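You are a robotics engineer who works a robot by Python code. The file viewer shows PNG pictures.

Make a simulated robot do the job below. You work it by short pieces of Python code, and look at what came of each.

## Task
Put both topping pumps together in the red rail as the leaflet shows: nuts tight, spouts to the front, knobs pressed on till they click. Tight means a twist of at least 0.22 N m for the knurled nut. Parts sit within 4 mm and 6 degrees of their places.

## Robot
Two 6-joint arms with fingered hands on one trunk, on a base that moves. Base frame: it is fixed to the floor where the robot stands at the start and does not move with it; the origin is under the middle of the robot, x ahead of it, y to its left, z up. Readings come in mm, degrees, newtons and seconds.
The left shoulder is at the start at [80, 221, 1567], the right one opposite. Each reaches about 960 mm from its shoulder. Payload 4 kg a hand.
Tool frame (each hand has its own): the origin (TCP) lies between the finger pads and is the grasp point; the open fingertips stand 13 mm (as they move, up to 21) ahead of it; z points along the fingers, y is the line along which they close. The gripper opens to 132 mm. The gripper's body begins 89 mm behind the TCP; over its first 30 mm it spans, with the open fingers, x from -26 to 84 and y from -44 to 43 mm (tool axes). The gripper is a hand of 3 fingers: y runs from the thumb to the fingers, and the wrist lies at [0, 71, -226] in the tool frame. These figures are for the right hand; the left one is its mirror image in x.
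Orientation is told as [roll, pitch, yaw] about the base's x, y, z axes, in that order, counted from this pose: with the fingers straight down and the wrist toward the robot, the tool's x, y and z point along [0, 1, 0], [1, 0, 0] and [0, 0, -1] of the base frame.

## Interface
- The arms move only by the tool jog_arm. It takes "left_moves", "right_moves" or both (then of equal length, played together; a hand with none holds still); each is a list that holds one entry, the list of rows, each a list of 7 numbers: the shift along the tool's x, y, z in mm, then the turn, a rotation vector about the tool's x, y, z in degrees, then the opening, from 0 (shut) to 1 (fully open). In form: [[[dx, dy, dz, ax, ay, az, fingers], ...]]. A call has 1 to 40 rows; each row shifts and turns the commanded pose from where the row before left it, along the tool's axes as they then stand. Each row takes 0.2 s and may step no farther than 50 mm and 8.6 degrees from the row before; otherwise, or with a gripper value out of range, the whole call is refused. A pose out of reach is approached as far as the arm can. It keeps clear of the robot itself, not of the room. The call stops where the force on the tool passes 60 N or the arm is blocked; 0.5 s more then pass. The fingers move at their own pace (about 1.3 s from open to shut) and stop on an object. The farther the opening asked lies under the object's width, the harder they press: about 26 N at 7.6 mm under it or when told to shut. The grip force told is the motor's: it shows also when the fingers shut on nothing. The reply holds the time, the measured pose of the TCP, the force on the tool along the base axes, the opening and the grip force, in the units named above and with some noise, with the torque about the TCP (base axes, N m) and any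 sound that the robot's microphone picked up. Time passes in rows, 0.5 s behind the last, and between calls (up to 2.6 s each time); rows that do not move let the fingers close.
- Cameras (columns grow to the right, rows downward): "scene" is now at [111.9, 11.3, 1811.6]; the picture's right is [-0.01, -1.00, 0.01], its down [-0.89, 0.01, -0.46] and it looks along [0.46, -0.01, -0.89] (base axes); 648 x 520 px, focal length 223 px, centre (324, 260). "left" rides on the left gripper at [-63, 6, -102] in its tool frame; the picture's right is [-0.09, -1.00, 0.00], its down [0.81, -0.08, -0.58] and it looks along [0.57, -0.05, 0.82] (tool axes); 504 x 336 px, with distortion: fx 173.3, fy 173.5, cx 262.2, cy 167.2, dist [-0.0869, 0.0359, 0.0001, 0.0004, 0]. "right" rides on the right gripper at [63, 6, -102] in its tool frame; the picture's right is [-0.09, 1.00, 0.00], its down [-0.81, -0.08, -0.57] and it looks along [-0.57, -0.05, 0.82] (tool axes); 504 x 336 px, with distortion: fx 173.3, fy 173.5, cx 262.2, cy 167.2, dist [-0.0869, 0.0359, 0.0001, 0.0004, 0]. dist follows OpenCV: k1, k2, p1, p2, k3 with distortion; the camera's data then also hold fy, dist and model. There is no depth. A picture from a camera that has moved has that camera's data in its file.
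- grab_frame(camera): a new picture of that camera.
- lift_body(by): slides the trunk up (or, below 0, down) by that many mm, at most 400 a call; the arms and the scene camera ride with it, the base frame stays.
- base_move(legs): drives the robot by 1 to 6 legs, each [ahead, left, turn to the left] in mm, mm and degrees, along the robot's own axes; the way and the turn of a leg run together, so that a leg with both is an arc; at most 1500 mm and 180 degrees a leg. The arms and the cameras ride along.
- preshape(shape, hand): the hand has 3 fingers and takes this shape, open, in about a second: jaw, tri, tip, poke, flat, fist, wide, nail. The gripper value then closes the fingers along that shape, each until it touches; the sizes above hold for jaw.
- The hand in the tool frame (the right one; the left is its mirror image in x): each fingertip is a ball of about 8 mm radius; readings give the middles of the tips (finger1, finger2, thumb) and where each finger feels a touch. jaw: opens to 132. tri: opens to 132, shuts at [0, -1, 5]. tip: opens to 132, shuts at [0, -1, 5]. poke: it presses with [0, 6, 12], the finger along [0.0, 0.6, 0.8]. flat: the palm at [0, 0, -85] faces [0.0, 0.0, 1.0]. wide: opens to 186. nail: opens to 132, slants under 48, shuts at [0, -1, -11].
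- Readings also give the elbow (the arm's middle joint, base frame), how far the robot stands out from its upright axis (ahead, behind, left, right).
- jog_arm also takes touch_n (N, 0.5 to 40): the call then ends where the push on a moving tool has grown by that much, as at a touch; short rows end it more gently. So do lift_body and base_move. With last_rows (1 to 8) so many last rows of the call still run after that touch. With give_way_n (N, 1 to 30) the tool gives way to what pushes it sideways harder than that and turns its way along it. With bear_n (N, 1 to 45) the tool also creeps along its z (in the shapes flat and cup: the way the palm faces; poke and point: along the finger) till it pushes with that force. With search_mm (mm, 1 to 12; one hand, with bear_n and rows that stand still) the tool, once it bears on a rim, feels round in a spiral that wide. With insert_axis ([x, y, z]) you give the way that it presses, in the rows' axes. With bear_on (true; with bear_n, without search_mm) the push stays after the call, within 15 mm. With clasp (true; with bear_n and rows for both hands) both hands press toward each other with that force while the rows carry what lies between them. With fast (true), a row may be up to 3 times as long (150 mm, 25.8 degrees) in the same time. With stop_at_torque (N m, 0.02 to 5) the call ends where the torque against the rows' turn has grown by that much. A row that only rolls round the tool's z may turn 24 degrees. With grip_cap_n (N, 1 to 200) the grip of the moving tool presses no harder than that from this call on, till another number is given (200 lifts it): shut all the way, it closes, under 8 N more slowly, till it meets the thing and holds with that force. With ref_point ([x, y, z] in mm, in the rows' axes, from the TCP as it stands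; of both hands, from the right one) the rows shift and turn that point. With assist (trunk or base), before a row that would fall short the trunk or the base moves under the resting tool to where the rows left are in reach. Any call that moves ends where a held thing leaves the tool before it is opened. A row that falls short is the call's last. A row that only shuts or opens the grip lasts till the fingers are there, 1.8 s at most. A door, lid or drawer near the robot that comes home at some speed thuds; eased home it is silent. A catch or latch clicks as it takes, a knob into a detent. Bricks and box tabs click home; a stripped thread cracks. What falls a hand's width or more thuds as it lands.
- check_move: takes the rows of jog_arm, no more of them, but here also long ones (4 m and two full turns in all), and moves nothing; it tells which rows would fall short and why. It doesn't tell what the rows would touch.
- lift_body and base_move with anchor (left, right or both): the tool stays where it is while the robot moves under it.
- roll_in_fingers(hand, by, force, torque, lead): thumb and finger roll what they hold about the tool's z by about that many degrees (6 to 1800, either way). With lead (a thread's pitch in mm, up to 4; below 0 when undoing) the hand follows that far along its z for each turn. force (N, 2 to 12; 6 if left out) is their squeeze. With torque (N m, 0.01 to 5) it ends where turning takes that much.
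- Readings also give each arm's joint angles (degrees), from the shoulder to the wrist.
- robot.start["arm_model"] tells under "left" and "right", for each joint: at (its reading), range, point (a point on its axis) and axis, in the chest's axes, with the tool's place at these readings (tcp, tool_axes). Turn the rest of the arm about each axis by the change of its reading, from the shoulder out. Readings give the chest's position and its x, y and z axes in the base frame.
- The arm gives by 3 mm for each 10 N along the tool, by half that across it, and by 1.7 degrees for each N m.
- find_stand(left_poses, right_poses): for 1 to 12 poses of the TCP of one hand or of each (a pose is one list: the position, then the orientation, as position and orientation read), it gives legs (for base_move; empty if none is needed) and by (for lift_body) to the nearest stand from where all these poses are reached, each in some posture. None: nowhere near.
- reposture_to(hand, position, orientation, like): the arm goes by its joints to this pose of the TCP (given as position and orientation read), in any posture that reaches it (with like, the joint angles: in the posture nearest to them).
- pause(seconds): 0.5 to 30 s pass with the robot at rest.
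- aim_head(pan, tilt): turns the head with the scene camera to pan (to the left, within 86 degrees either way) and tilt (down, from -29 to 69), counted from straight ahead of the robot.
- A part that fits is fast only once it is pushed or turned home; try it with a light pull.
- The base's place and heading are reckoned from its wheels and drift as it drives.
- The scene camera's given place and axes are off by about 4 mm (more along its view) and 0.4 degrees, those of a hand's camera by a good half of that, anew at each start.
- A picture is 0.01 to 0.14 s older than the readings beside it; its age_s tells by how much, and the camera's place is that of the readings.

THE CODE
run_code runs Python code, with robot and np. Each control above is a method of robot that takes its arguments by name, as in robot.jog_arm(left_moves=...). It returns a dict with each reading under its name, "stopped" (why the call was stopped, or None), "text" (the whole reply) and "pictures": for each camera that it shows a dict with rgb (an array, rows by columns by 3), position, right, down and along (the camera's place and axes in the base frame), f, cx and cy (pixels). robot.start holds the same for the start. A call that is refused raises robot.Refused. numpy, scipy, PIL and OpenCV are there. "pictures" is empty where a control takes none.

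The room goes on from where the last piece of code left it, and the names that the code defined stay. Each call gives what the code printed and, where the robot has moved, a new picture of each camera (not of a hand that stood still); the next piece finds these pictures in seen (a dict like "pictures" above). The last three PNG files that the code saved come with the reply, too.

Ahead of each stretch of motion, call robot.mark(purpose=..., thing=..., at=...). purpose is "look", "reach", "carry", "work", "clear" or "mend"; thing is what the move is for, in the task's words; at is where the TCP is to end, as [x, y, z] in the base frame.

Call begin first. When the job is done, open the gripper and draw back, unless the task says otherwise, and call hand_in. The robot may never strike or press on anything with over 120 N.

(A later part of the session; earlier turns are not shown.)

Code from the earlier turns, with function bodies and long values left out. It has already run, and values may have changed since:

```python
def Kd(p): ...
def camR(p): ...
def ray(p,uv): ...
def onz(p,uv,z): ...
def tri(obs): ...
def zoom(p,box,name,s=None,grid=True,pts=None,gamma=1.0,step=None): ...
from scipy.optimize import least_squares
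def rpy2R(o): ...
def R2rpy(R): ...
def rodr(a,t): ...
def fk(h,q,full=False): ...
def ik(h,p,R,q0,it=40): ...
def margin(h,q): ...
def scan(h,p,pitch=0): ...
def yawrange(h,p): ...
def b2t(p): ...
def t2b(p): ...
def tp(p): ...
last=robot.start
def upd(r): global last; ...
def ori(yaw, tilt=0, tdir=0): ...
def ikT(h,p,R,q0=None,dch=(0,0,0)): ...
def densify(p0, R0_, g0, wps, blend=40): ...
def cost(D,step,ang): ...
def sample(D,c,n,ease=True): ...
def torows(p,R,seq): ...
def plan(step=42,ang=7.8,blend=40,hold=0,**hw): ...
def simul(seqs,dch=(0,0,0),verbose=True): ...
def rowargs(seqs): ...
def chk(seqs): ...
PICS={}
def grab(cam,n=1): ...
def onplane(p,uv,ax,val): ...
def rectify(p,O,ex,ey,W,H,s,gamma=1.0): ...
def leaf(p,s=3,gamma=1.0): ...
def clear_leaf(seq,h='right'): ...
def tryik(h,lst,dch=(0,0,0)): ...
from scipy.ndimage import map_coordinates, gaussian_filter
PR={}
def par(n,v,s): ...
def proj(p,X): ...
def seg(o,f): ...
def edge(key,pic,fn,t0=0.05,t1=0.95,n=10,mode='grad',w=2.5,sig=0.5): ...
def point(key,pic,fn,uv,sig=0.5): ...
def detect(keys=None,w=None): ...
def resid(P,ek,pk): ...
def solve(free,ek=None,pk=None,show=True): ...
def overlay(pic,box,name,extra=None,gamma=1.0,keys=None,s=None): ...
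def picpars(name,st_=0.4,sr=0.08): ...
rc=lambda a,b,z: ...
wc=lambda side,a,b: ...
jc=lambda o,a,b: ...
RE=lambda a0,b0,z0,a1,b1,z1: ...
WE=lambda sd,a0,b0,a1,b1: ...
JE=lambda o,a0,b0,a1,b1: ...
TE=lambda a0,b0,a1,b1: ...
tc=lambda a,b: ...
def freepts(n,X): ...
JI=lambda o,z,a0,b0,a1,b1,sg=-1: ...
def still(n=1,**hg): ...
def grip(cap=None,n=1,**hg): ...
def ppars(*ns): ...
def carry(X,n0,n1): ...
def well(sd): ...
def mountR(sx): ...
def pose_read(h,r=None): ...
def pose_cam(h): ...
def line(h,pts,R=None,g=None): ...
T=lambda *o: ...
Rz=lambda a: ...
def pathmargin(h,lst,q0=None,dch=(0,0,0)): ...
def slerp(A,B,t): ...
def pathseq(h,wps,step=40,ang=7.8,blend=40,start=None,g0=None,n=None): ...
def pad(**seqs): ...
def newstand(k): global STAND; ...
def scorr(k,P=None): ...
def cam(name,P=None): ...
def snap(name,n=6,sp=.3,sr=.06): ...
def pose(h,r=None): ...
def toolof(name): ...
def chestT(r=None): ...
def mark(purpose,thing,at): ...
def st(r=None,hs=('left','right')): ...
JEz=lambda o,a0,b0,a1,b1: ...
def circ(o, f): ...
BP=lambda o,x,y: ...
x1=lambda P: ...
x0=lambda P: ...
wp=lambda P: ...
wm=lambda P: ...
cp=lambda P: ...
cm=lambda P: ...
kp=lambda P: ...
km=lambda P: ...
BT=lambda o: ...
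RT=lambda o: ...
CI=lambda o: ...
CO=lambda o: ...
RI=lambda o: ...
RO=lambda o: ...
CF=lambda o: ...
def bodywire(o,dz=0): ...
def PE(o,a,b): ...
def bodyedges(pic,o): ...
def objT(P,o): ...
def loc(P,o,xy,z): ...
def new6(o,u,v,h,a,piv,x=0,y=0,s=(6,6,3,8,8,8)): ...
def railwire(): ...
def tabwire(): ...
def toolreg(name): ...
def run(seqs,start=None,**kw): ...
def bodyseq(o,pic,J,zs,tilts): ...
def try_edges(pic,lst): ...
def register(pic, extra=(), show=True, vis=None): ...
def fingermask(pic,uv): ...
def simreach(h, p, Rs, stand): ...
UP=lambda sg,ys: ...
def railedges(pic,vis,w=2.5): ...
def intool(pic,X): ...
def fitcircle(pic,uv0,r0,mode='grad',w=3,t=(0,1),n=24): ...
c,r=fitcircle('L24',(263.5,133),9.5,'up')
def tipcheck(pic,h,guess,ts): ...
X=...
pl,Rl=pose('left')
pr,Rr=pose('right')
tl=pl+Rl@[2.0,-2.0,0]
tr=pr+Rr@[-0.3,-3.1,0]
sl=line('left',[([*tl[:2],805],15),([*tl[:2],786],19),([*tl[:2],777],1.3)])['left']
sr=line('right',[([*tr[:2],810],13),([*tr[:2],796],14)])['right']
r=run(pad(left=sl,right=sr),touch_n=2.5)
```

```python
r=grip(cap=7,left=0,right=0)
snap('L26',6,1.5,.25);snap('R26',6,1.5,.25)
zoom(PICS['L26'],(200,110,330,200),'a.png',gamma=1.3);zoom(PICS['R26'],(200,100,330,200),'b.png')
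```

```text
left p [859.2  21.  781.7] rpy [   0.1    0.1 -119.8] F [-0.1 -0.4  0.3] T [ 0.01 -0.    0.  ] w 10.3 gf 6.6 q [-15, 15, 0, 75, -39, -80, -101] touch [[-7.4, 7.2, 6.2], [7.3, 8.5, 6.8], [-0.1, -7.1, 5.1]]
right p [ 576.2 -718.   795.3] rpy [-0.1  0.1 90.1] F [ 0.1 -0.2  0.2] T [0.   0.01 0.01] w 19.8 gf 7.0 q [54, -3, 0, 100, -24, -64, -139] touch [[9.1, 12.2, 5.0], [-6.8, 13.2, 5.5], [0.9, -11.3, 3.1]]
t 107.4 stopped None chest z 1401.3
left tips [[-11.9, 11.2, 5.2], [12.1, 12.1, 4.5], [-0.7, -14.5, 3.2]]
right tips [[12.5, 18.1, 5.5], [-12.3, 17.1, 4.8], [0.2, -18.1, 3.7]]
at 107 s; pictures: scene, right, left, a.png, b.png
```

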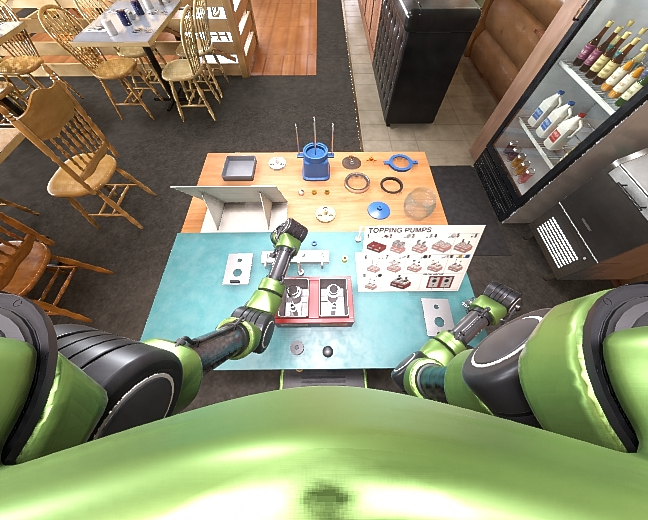

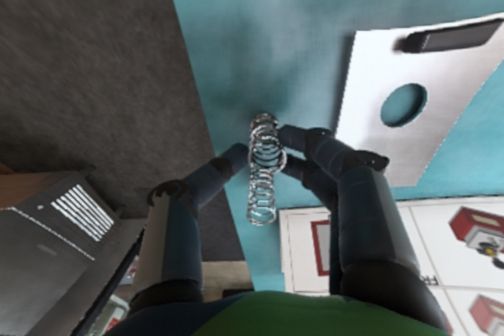

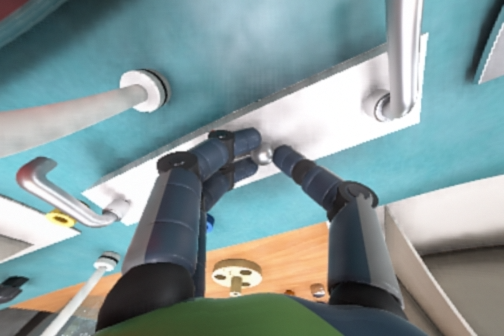

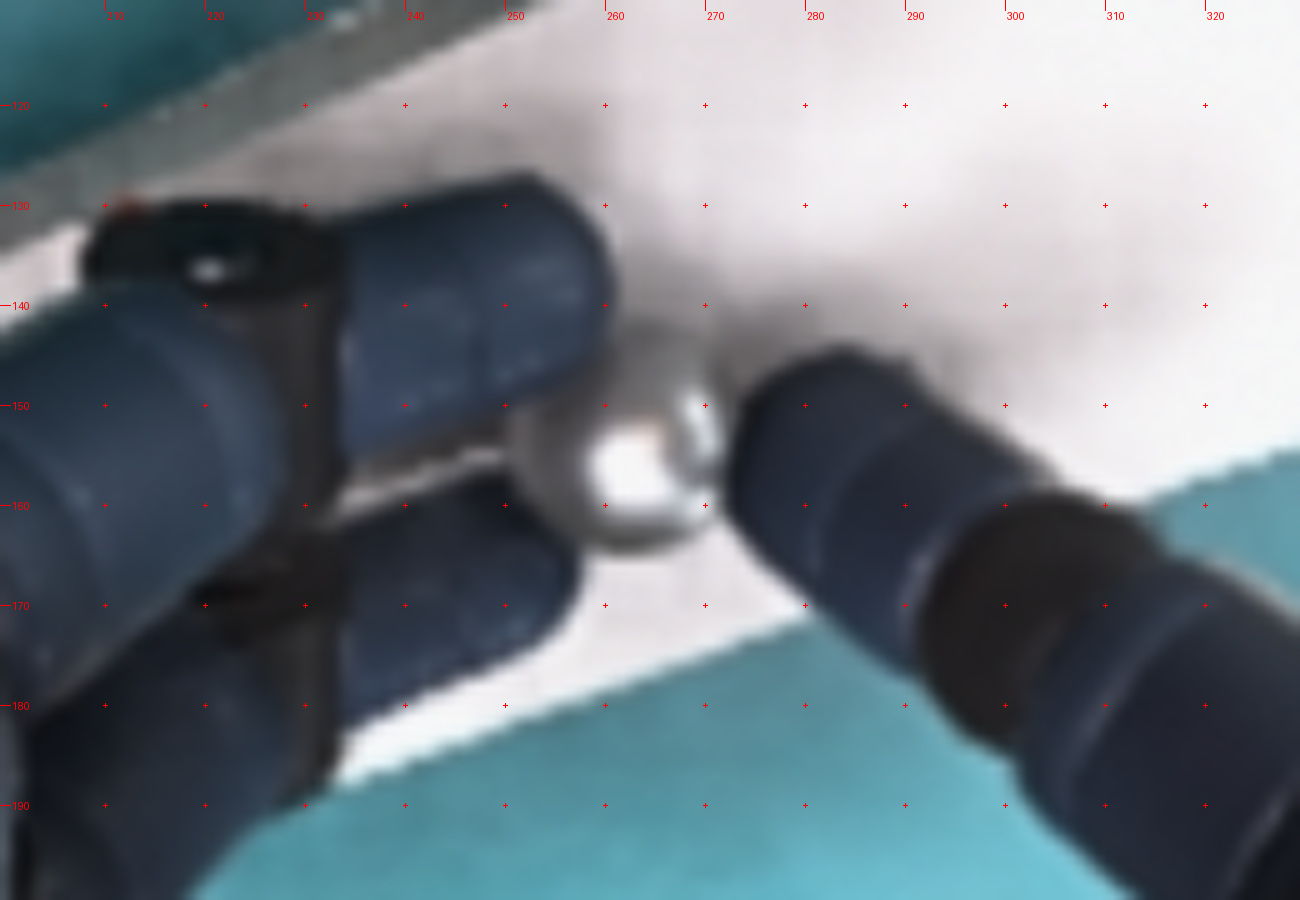

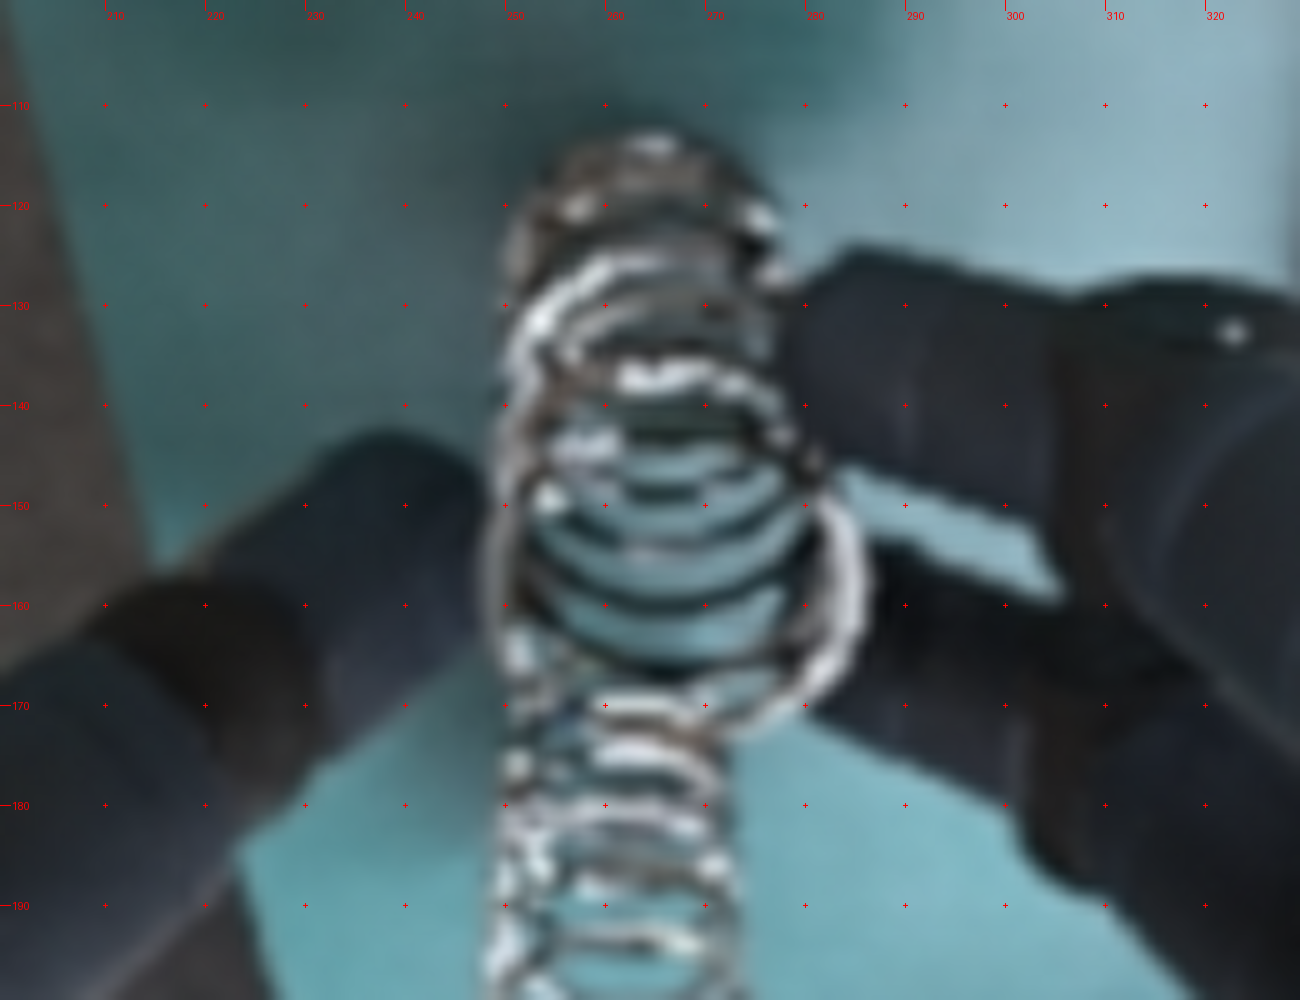

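```python
pl,Rl=pose('left')
BAR={'L':np.array([660.5,-31,884]),'R':np.array([660,-174.3,884])}
sl=pathseq('left',[(pl+[0,0,12],Rl,0),(pl+[-3,3,110],None,0),([740,0,925],None,0),([661,-30,925],ori(-140),0),([661,-30,912],ori(-140),0)],step=36,blend=[5,35,20,8])
sq=pad(left=sl+[sl[-1]])
if simul(sq): mark('carry','left ball',[661,-30,899]);r=run(sq)
```

```text
left rows 12 min margin 15.4 at 9 [-30, -9, 0, 127, -38, -100, -122] max err 0.0 end [-31, -10, 0, 126, -37, -98, -121]
left p [661.3 -29.6 913.7] rpy [   0.1   -0.3 -140.3] F [-0.3  0.5 -0.5] T [ 0.03 -0.01  0.02] w 10.2 gf 7.3 q [-33, -11, 0, 127, -39, -99, -119] touch [[-6.7, 7.4, 6.9], [7.2, 7.6, 6.0], [0.2, -7.0, 4.9]]
t 110.2 stopped None chest z 1402.0
at 110 s; pictures: scene, left
```

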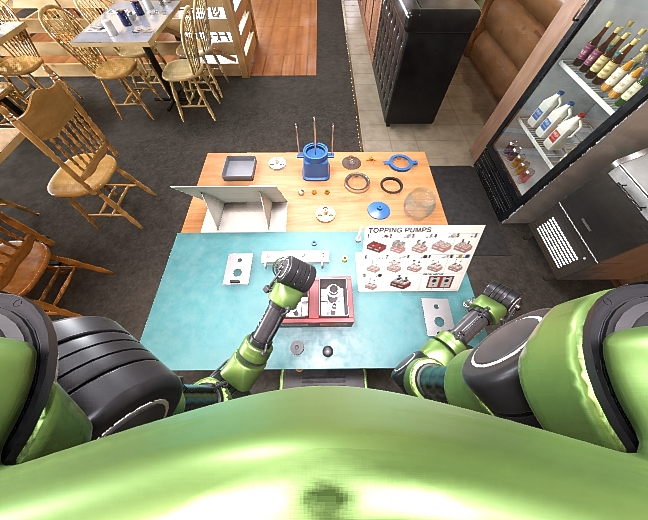

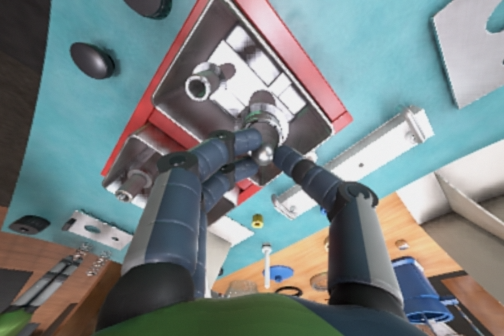

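```python
snap('L27',8,2.5,.35)
ks=railedges('L27',[(0,.05,.45,8),(3,.3,.95,10),(2,.02,.12,3),(4,.15,.85,8),(5,.3,.85,8),(6,.1,.3,3),(8,.15,.85,5),(1,.02,.3,4)],3)
for it in range(2): detect(ks,w=3 if it==0 else 2);solve(ppars('L27'),ks,[],show=it==1)
print([round(PR[k],2) for k in ppars('L27')])
def newbody(o,u,v,a=179.8):
    new6(o,u,v,873.2,a,856,s=(4,4,1,3,.2,.2));return [o+k for k in 'uvah']
fb=newbody('BL',660.5,-31)
n2=try_edges('L27',[(RI('BL'),0,.92,12,'grad',3),(CI('BL'),.6,.85,6,'grad',3),(CF('BL'),.45,.95,12,'grad',3),(PE('BL',(x1,wm),(kp,wm)),.1,.9,6,'grad',2)])
for it in range(2): detect(n2);solve(fb,n2,[],show=it==1)
overlay('L27',(140,0,360,200),'a.png',extra=bodywire('BL'),gamma=1.3)
print(intool('L27',loc(PR,'BL',[0,0],PR['btz'])))
```

```text
rms px {'L27_7x': 0.53}
[0.6, 1.62, -1.16, -0.04, -0.07, -0.23]
BLu=660.36±0.11  BLv=-30.53±0.18  BLa=180.19±0.24  BLh=873.78±0.44
rms px {'L27_8x': 0.84, 'L27_9x': 1.26, 'L27_10x': 0.61, 'L27_11x': 1.13}
[[ 0.76  2.41 28.15]]
at 110 s; pictures: a.png
```

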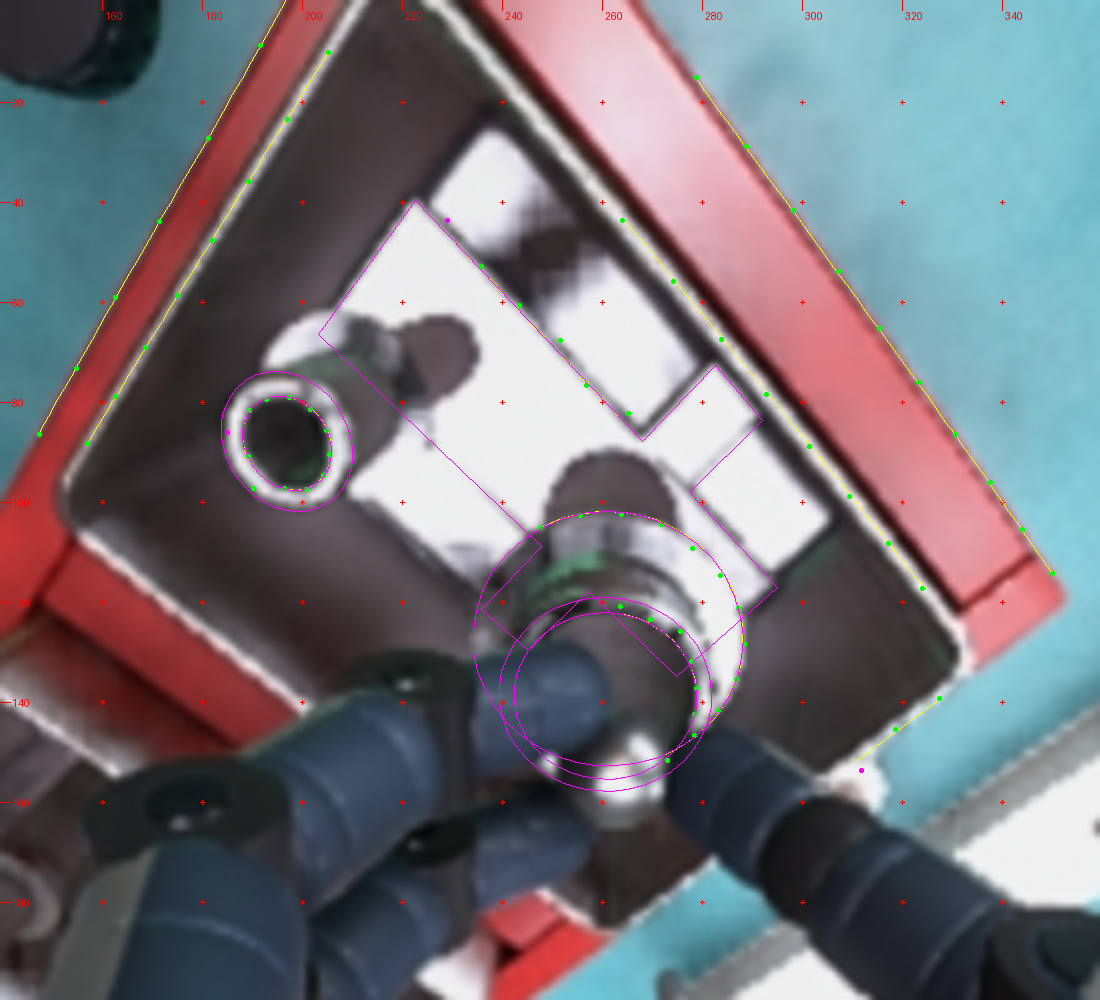

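```python
pl,Rl=pose('left');t=pl+Rl@[0.5,1.7,13.3]
mark('carry','left ball',t)
r=run({'left':[(pl+Rl@[0.5,1.7,8],Rl,0),(t,Rl,0),(t,Rl,0),(t,Rl,0),(t,Rl,0.27)]})
snap('L28',6,2.5,.35);zoom(PICS['L28'],(200,100,330,200),'a.png',gamma=0.7)
pl,Rl=pose('left')
sl=pathseq('left',[(pl+[0,0,28],Rl,0.27),([800,-45,915],None,0.27),([858.5,-50,890],ori(-120),0.27),([858.5,-50,816],ori(-120),0.27)],blend=[15,30,25])
sq=pad(left=sl+[sl[-1]])
if simul(sq) and last['left_grip_width']>25: mark('reach','right ball',[858.5,-50,781.5]);r=run(sq)
```

```text
left p [659.5 -30.7 899.3] rpy [   0.    -0.4 -140.3] F [-0.1  0.1  0.2] T [-0.01  0.02 -0.01] w 36.1 gf 0.2 q [-34, -12, 0, 125, -38, -98, -118] touch None
t 112.2 stopped None chest z 1402.0
  > heard: thud
left rows 10 min margin 14.4 at 2 [-26, 2, 0, 114, -38, -101, -119] max err 0.0 end [-22, 20, 0, 73, -39, -87, -98]
left p [859.3 -49.5 814.9] rpy [   0.2    0.  -119.8] F [-0.1  0.  -0.5] T [0.03 0.03 0.  ] w 36.4 gf 0.1 q [-23, 19, 0, 76, -40, -88, -98] touch None
t 114.4 stopped None chest z 1400.8
at 114 s; pictures: scene, left, a.png
```

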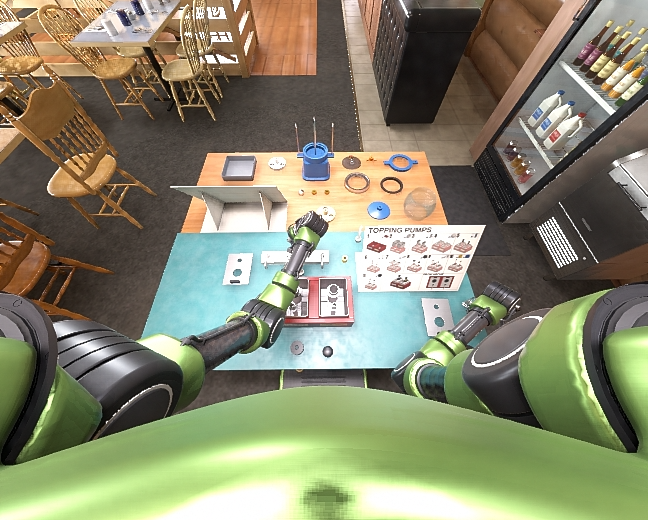

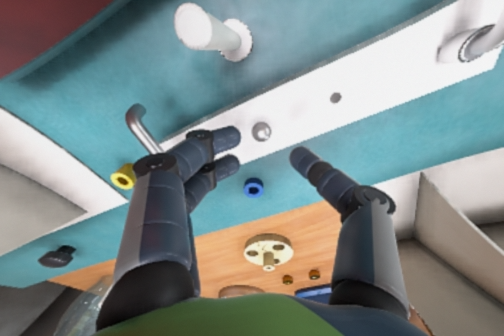

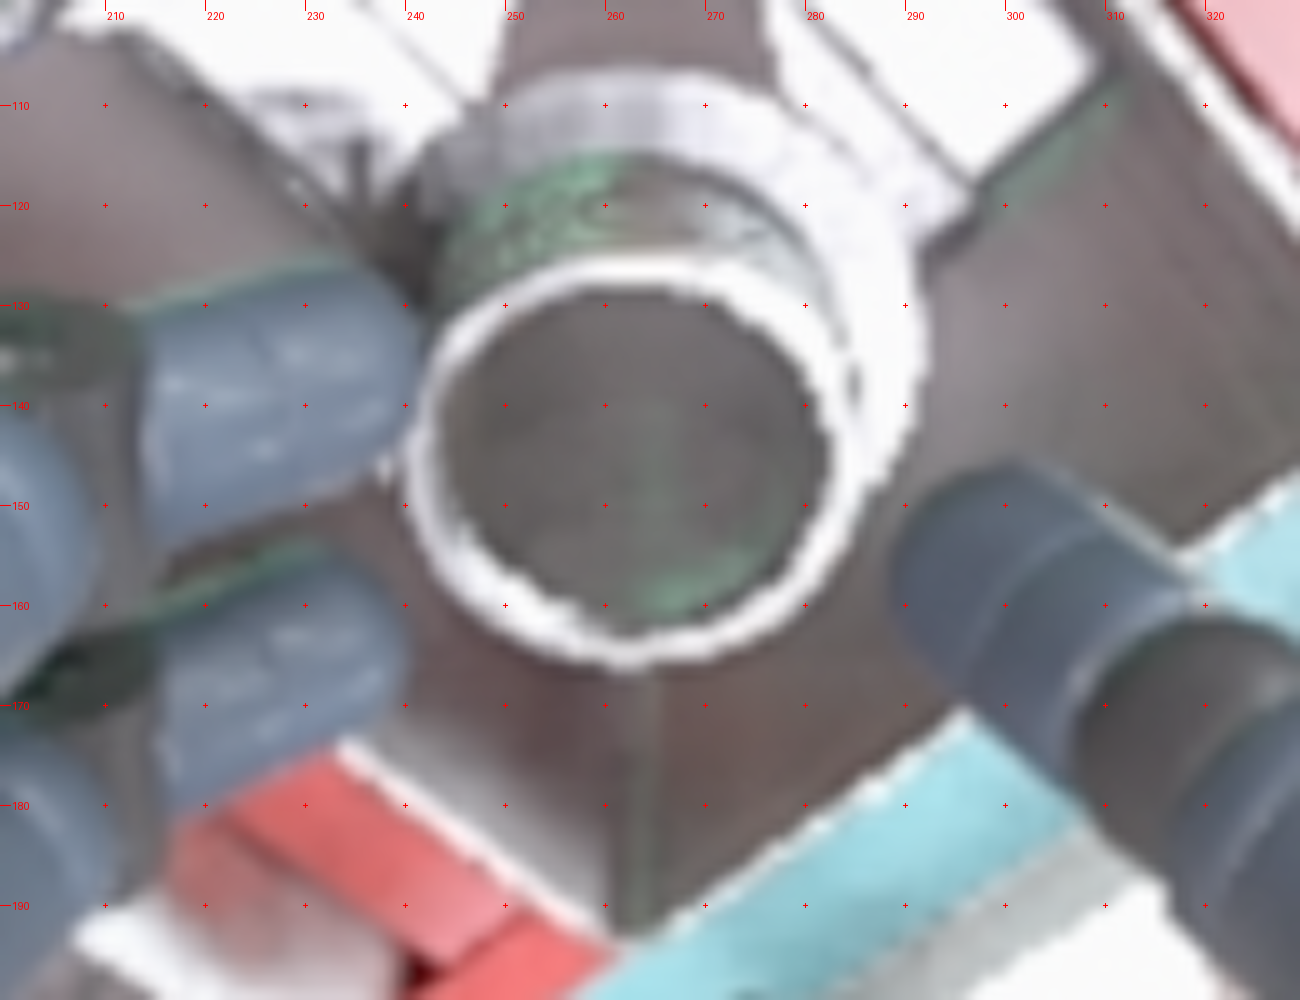

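```python
snap('L29',8,1.5,.25)
c,r_=fitcircle('L29',(261.5,131.5),9.7,'up');X=onz(cam('L29'),c,774);b=intool('L29',X)[0];print(c,r_,X,b)
ref=intool('L25',onz(cam('L25'),(260.5,152.7),774))[0];print('ref',ref)
pl,Rl=pose('left');tl=pl+Rl@[b[0]-ref[0],b[1]-ref[1]+0.8,0]
r=run(line('left',[([*tl[:2],802],15),([*tl[:2],786],19),([*tl[:2],778],1.3)]),touch_n=2.5)
snap('L30',4,1.5,.25);c,r_=fitcircle('L30',(261,152.7),12,'up');print(c,r_)
if np.abs(c-[261,152.7]).max()<4 and pose('left')[0][2]<783.5: r=grip(cap=7,left=0)
```

```text
[261.09 131.31] 9.892301791193406 [857.18 -50.82 774.  ] [-1.34  2.28 40.92]
ref [1.46 2.13 7.45]
left p [855.3 -49.2 780.6] rpy [   0.3    0.1 -119.7] F [0.2 0.5 0.3] T [-0.   -0.01  0.02] w 36.5 gf 0.1 q [-23, 19, 0, 70, -40, -84, -94] touch [None, [10.3, 24.8, 13.8], None]
t 117.8 stopped stopped in row 9 (left hand): the force on the tool changed by as much as was asked; the commanded pose now lies on the row's line, as far along as the tool got chest z 1400.8
[262.39 154.84] 11.907041174155433
left p [855.6 -49.1 780.8] rpy [   0.3    0.1 -119.7] F [0.  0.1 0.3] T [0.03 0.02 0.  ] w 11.6 gf 3.6 q [-23, 19, 0, 70, -40, -84, -94] touch [[-6.3, 7.0, 6.7], [7.3, 8.2, 5.9], [0.5, -7.1, 4.5]]
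t 119.6 stopped None chest z 1400.8
left tips [[-11.6, 10.8, 5.3], [11.9, 14.4, 5.6], [-0.3, -15.5, 4.8]]
at 120 s; pictures: scene, left
```

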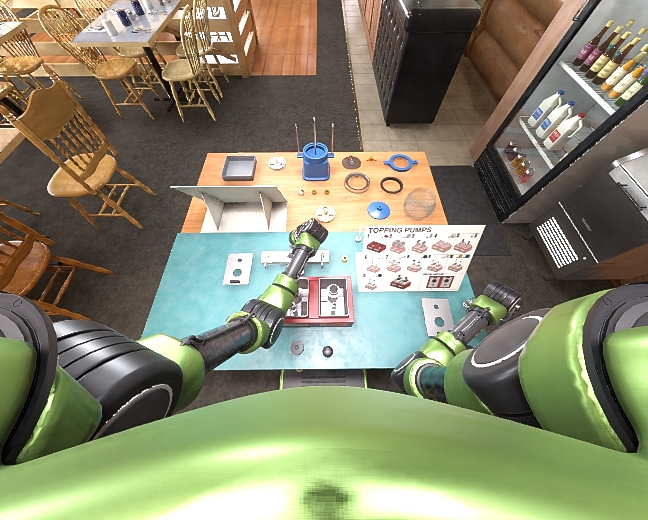

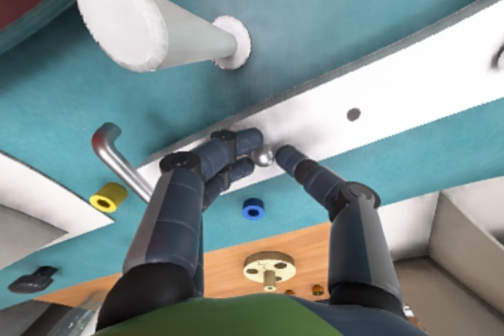

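```python
pl,Rl=pose('left')
sl=[(pl,Rl,0)]*2+pathseq('left',[(pl+[0,0,12],Rl,0),(pl+[0,0,115],Rl,0),([760,-120,925],None,0),([659.5,-174,925],ori(-165),0),([659.5,-174,912],ori(-165),0)],step=36,blend=[5,30,20,8])
sq=pad(left=sl+[sl[-1]])
if simul(sq): mark('carry','right ball',[659.5,-174,899]);r=run(sq)
```

```text
left rows 15 min margin 16.9 at 8 [-33, 11, 0, 105, -38, -98, -119] max err 0.0 end [-48, 0, 0, 116, -35, -94, -126]
left p [ 660.7 -172.5  912.3] rpy [   0.1    0.1 -165. ] F [ 0.2  0.5 -0.8] T [0.04 0.02 0.  ] w 9.5 gf 7.0 q [-51, -1, 0, 117, -36, -95, -124] touch [[-5.5, 6.3, 5.8], [8.2, 10.1, 6.5], [0.8, -7.3, 5.5]]
t 123.0 stopped None chest z 1402.6
at 123 s; pictures: scene, left
```

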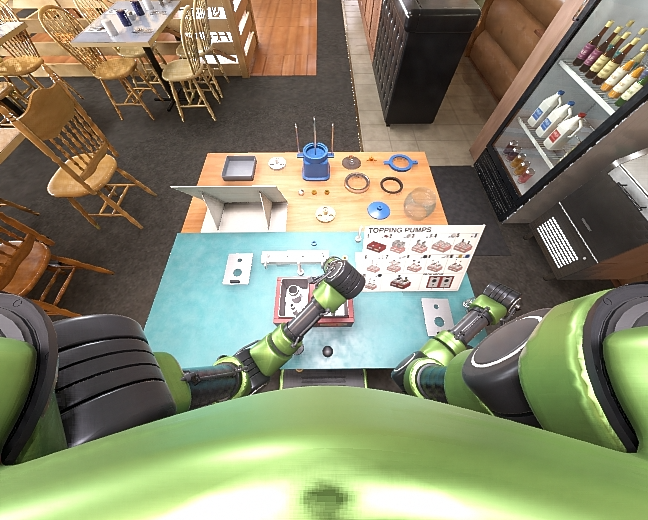

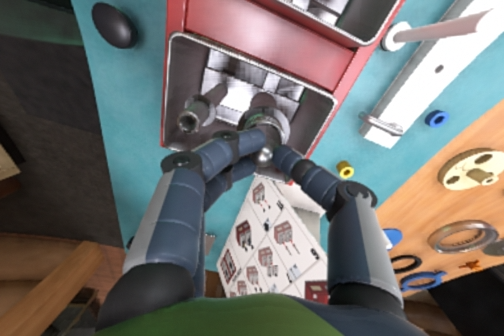

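```python
snap('L31',8,2.5,.35)
ks=railedges('L31',[(0,.55,.95,8),(2,.25,.75,10),(7,.15,.6,6),(6,.15,.85,5),(8,.15,.85,8),(9,.15,.85,8),(10,.15,.75,6)],3)
for it in range(2): detect(ks,w=3 if it==0 else 2);solve(ppars('L31'),ks,[],show=it==1)
print([round(PR[k],2) for k in ppars('L31')])
fb=newbody('BR',660,-174.3)
n2=try_edges('L31',[(RI('BR'),0,.92,12,'grad',2.5),(CF('BR'),.5,.85,10,'grad',3),(CI('BR'),.58,.75,5,'grad',2)])
for it in range(2): detect(n2);solve(fb,n2,[],show=it==1)
overlay('L31',(150,0,420,200),'a.png',extra=bodywire('BR'),gamma=1.1)
print(intool('L31',loc(PR,'BR',[0,0],PR['btz'])))
zoom(PICS['L29'],(160,0,280,80),'b.png',gamma=2)
print('rod top',T(('L24',(78.5,120.7)),('L29',(191,25))),'head',T(('L24',(170,84.5)),('L29',(236.5,41))))
```

```text
rms px {}
[0.52, -0.21, -0.0, 0.11, -0.13, -0.25]
BRu=661.59±0.15  BRv=-176.47±0.20  BRa=178.87±0.31  BRh=872.88±0.49
rms px {'L31_7x': 0.68, 'L31_9x': 1.18}
[[ 3.86  0.16 28.68]]
rod top (array([785.68, -41.75, 848.99]), [0.5832730938346387, 0.5832730938345666]) head (array([786.51, -39.72, 756.96]), [0.4884254280283816, 0.48842542802829025])
at 123 s; pictures: a.png, b.png
```

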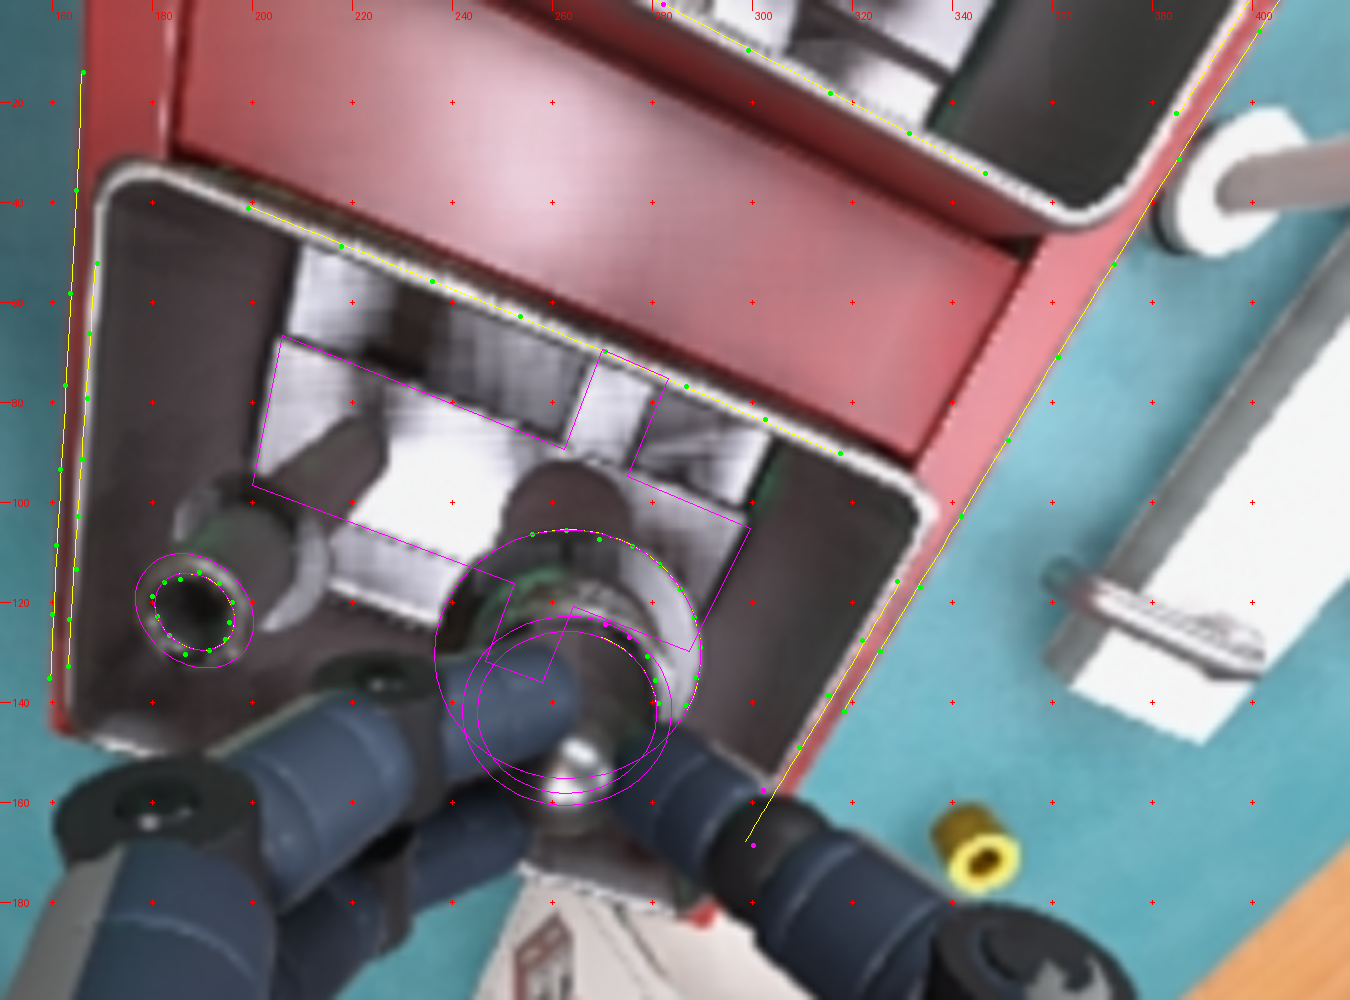

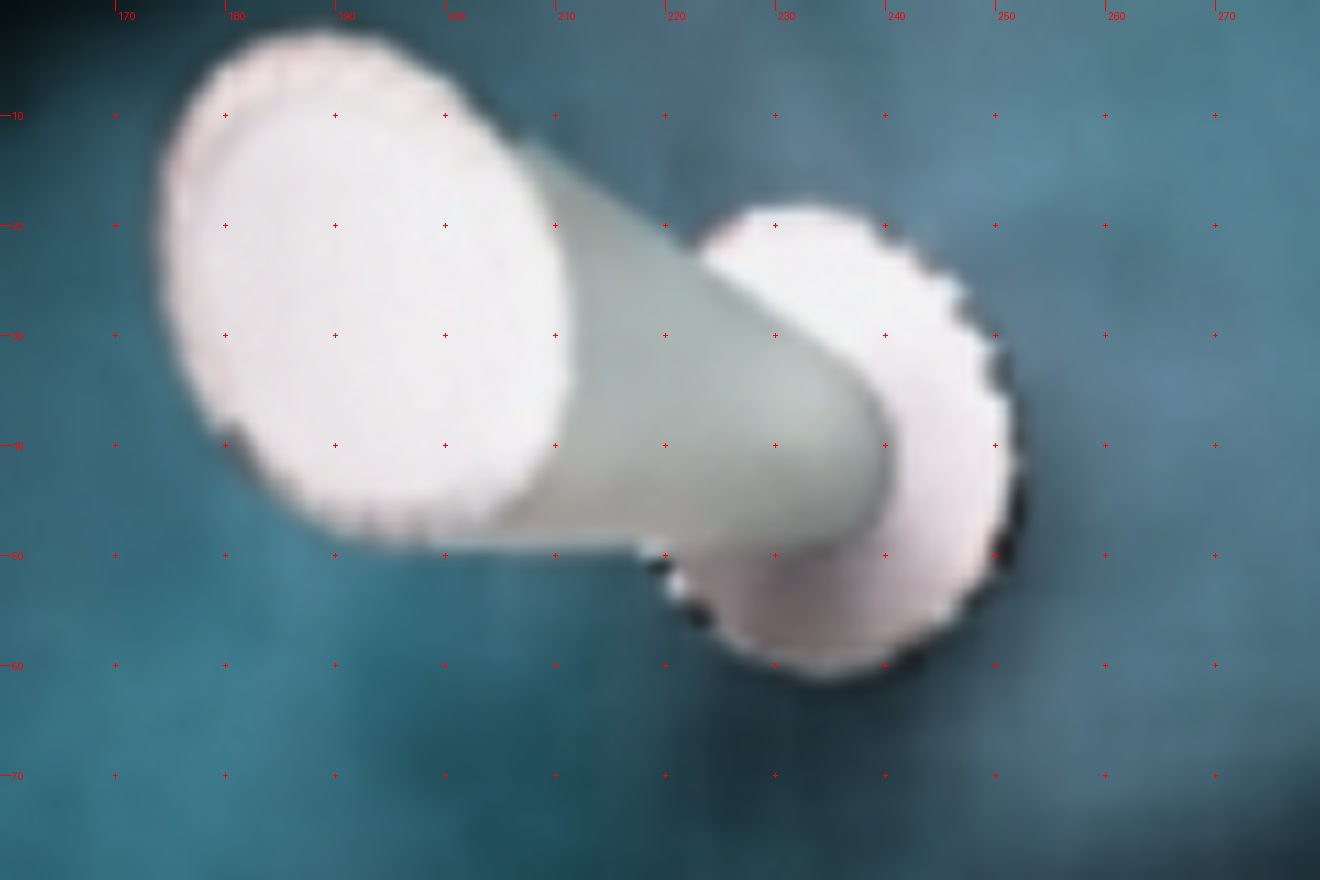

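```python
pl,Rl=pose('left');t=pl+Rl@[1.7,-0.3,13.6]
mark('carry','right ball',t)
r=run({'left':[(pl+Rl@[1.7,-0.3,8],Rl,0),(t,Rl,0),(t,Rl,0),(t,Rl,0),(t,Rl,0.27)]})
snap('L32',6,2.5,.35);zoom(PICS['L32'],(140,40,360,200),'a.png',gamma=0.8)
pl,Rl=pose('left');pr,Rr=pose('right')
sl=pathseq('left',[(pl+[0,0,40],Rl,0.27),([700,0,945],None,0.27),([730,170,945],ori(-150),0.27)],blend=25)
sr=pathseq('right',[(pr+[0,0,25],Rr,0),(pr+[0,25,100],None,0),([610,-420,965],None,0),([660.5,-31,965],ori(185),0),([660.5,-31,948],ori(185),0)],step=40,blend=[10,40,40,12])
sq=pad(left=sl,right=sr+[sr[-1]])
print(min(np.linalg.norm((a[0]+a[1]@[0,71,-226])-(b[0]+b[1]@[0,71,-226])) for a,b in zip(sq['left'],sq['right'])))
if simul(sq) and last['left_grip_width']>25: mark('carry','left spring',[660.5,-31,899]);r=run(sq)
```

```text
left p [ 661.6 -174.8  898.3] rpy [   0.2   -0.1 -165. ] F [0.3 0.2 0.6] T [0.02 0.03 0.03] w 36.6 gf 0.0 q [-50, -1, 0, 115, -36, -93, -123] touch None
t 125.2 stopped None chest z 1402.5
  > heard: thud
188.9076358068115
left rows 22 min margin 8.7 at 10 [11, -4, 0, 126, -12, -83, -163] max err 0.0 end [11, -4, 0, 126, -12, -83, -163]
right rows 22 min margin 2.7 at 9 [1, -21, 0, 144, -27, -91, -145] max err 0.0 end [-54, 8, 0, 112, -30, -91, -139]
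left p [730.5 170.4 947.4] rpy [  -0.3    0.1 -150. ] F [-1.1 -0.4  0.2] T [-0.   -0.01  0.  ] w 36.6 gf 0.1 q [8, -6, 0, 128, -14, -84, -162] touch None
right p [663.1 -31.1 947.7] rpy [  -0.2   -0.3 -175.2] F [-0.2  0.6  0.2] T [0. 0. 0.] w 19.7 gf 6.9 q [-54, 6, 0, 115, -30, -92, -139] touch [[8.7, 12.1, 4.7], [-6.7, 12.9, 5.0], [-0.8, -10.7, 3.4]]
t 130.5 stopped None chest z 1402.1
at 131 s; pictures: scene, right, left, a.png
```

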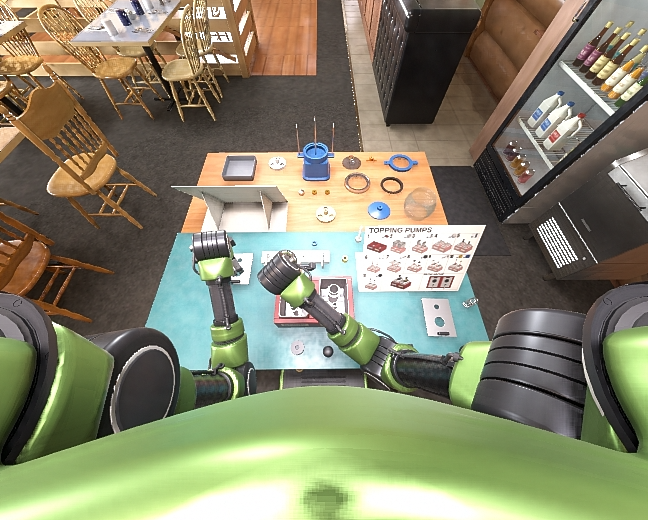

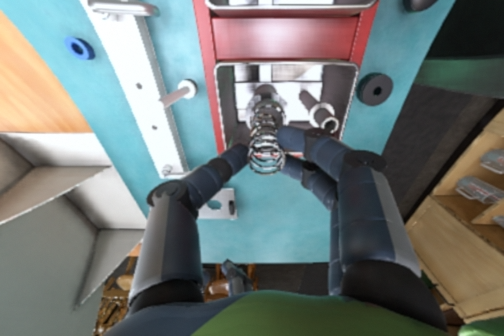

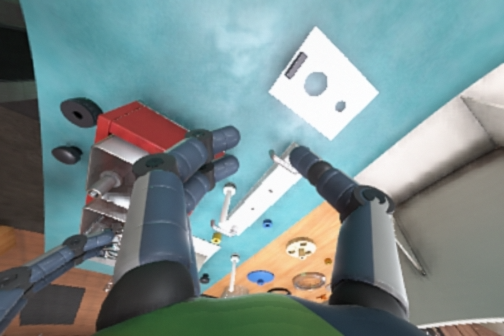

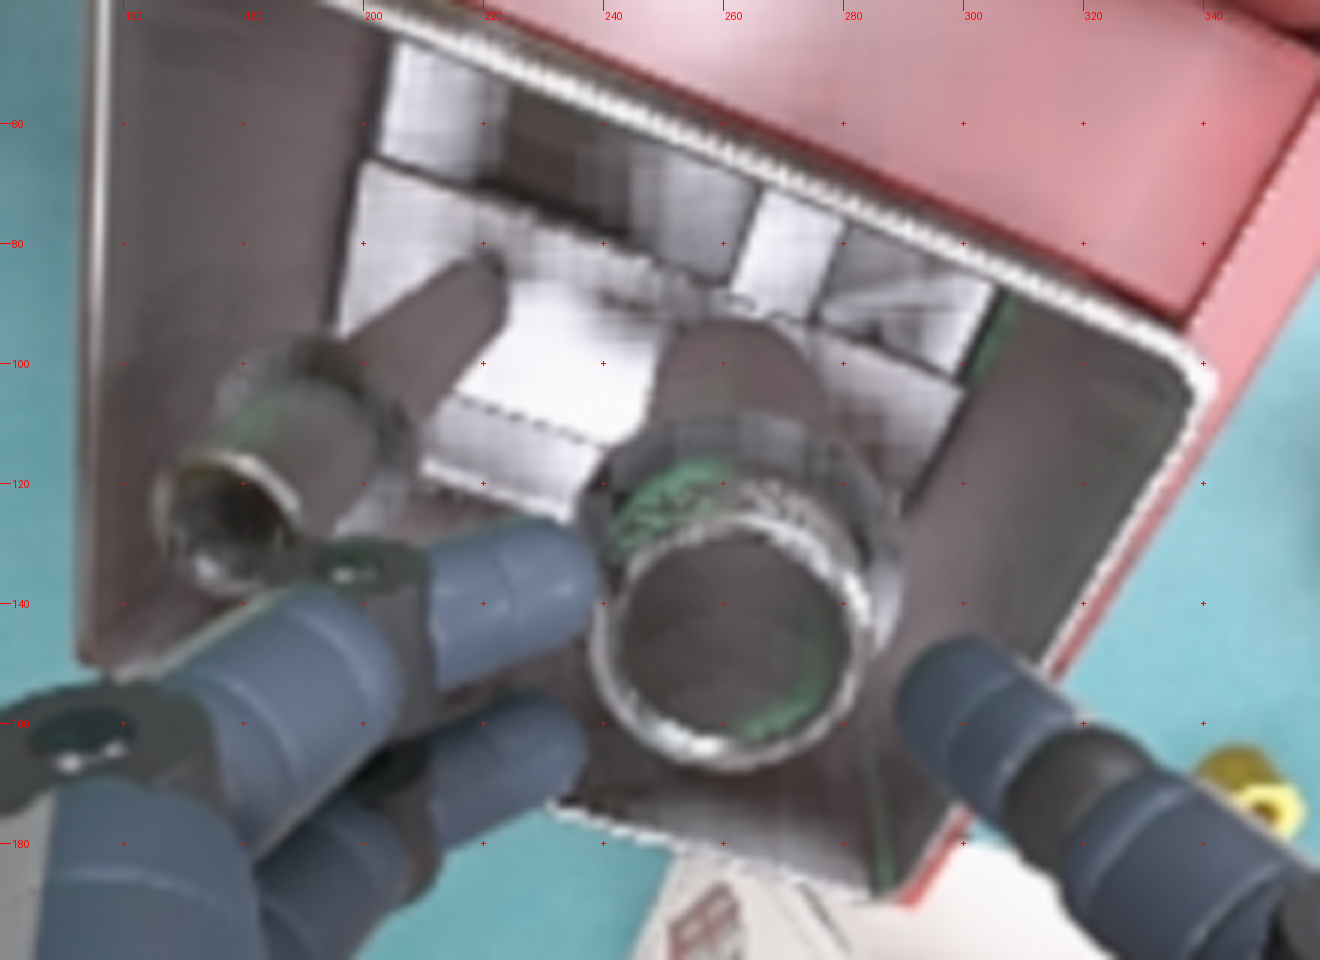

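```python
snap('R33',8,2.5,.35);snap('L33',6,1.5,.25)
ks=railedges('R33',[(0,.3,.5,6),(2,.03,.5,10),(7,.15,.85,8),(6,.15,.85,8),(4,.4,.85,6),(9,.15,.85,8)],3)
for it in range(2): detect(ks,w=3 if it==0 else 2);solve(ppars('R33'),ks,[],show=it==1)
print([round(PR[k],2) for k in ppars('R33')])
def ring(c,r,R=np.eye(3)):
    a=np.linspace(0,2*np.pi,40);return np.array(c)+np.c_[r*np.cos(a),r*np.sin(a),0*a]@R.T
def totool(pic,X):
    p,R=toolreg(pic);return np.atleast_2d(X)@R.T+p
sb=intool('R26',onz(cam('R26'),(265,126),741.5))[0];stp=intool('R26',onz(cam('R26'),(266.7,158),801))[0];print(sb,stp)
m=intool('R33',loc(PR,'BL',[0,0],PR['btz']))[0];print('mouth',m)
overlay('R33',(205,50,365,190),'a.png',extra=bodywire('BL')[1:]+[totool('R33',ring(sb,13.2)),totool('R33',ring(stp,13.2))],keys=ks)
overlay('R26',(205,50,365,190),'b.png',extra=[totool('R26',ring(sb,13.2)),totool('R26',ring(stp,13.2))])
```

```text
rms px {}
[2.77, -0.06, -0.05, -0.2, -0.16, 0.34]
[-0.24  2.99 53.85] [ 0.41  3.53 -5.66]
mouth [-0.27  5.42 63.46]
at 131 s; pictures: a.png, b.png
```

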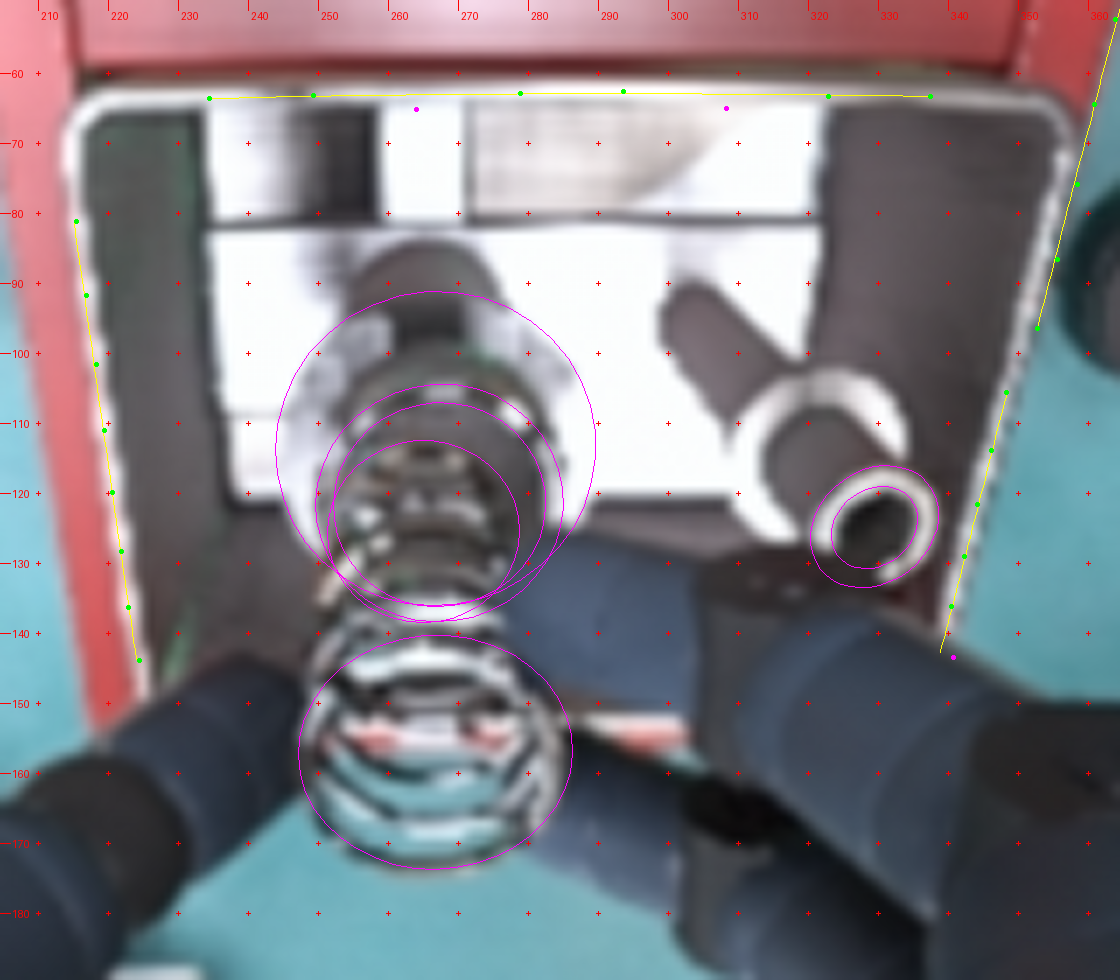

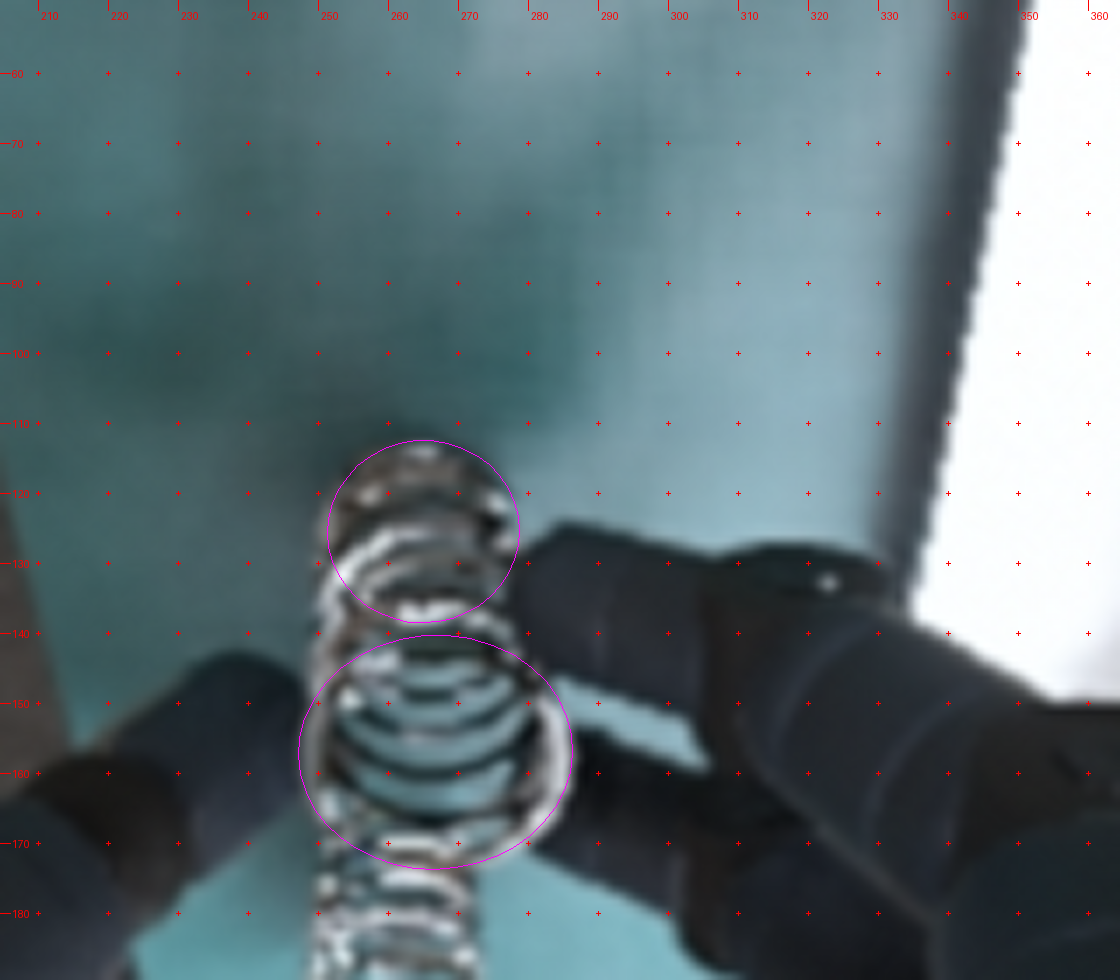

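```python
pr,Rr=pose('right');t=pr+Rr@[0,2.6,0];z0_=pr[2]
r=run(line('right',[([*t[:2],z0_-5],3),([*t[:2],z0_-16],3),([*t[:2],z0_-48.5],12)]),touch_n=3)
if not r['stopped']:
    snap('R34',4,2.5,.35);r=grip(right=0.33);snap('R35',6,2.5,.35)
    zoom(PICS['R34'],(200,80,340,200),'a.png');zoom(PICS['R35'],(200,80,340,200),'b.png',gamma=.7)
```

```text
right p [660.3 -30.  900.7] rpy [  -0.2   -0.1 -175.2] F [ 0.4 -0.2 -0.3] T [-0.01 -0.03  0.01] w 19.7 gf 6.8 q [-55, 4, 0, 110, -30, -85, -135] touch [[9.0, 10.6, 5.1], [-7.3, 12.9, 5.3], [-0.7, -11.1, 3.7]]
t 133.6 stopped None chest z 1402.1
right p [660.3 -29.7 901. ] rpy [  -0.2   -0.1 -175.2] F [ 0.1 -0.1 -0.4] T [-0.    0.03  0.  ] w 43.3 gf 0.1 q [-55, 4, 0, 110, -30, -85, -135] touch None
t 134.8 stopped None chest z 1402.1
right tips [[11.7, 29.6, 4.5], [-11.7, 30.4, 4.0], [-0.7, -31.2, 4.4]]
at 135 s; pictures: scene, right, a.png, b.png
```

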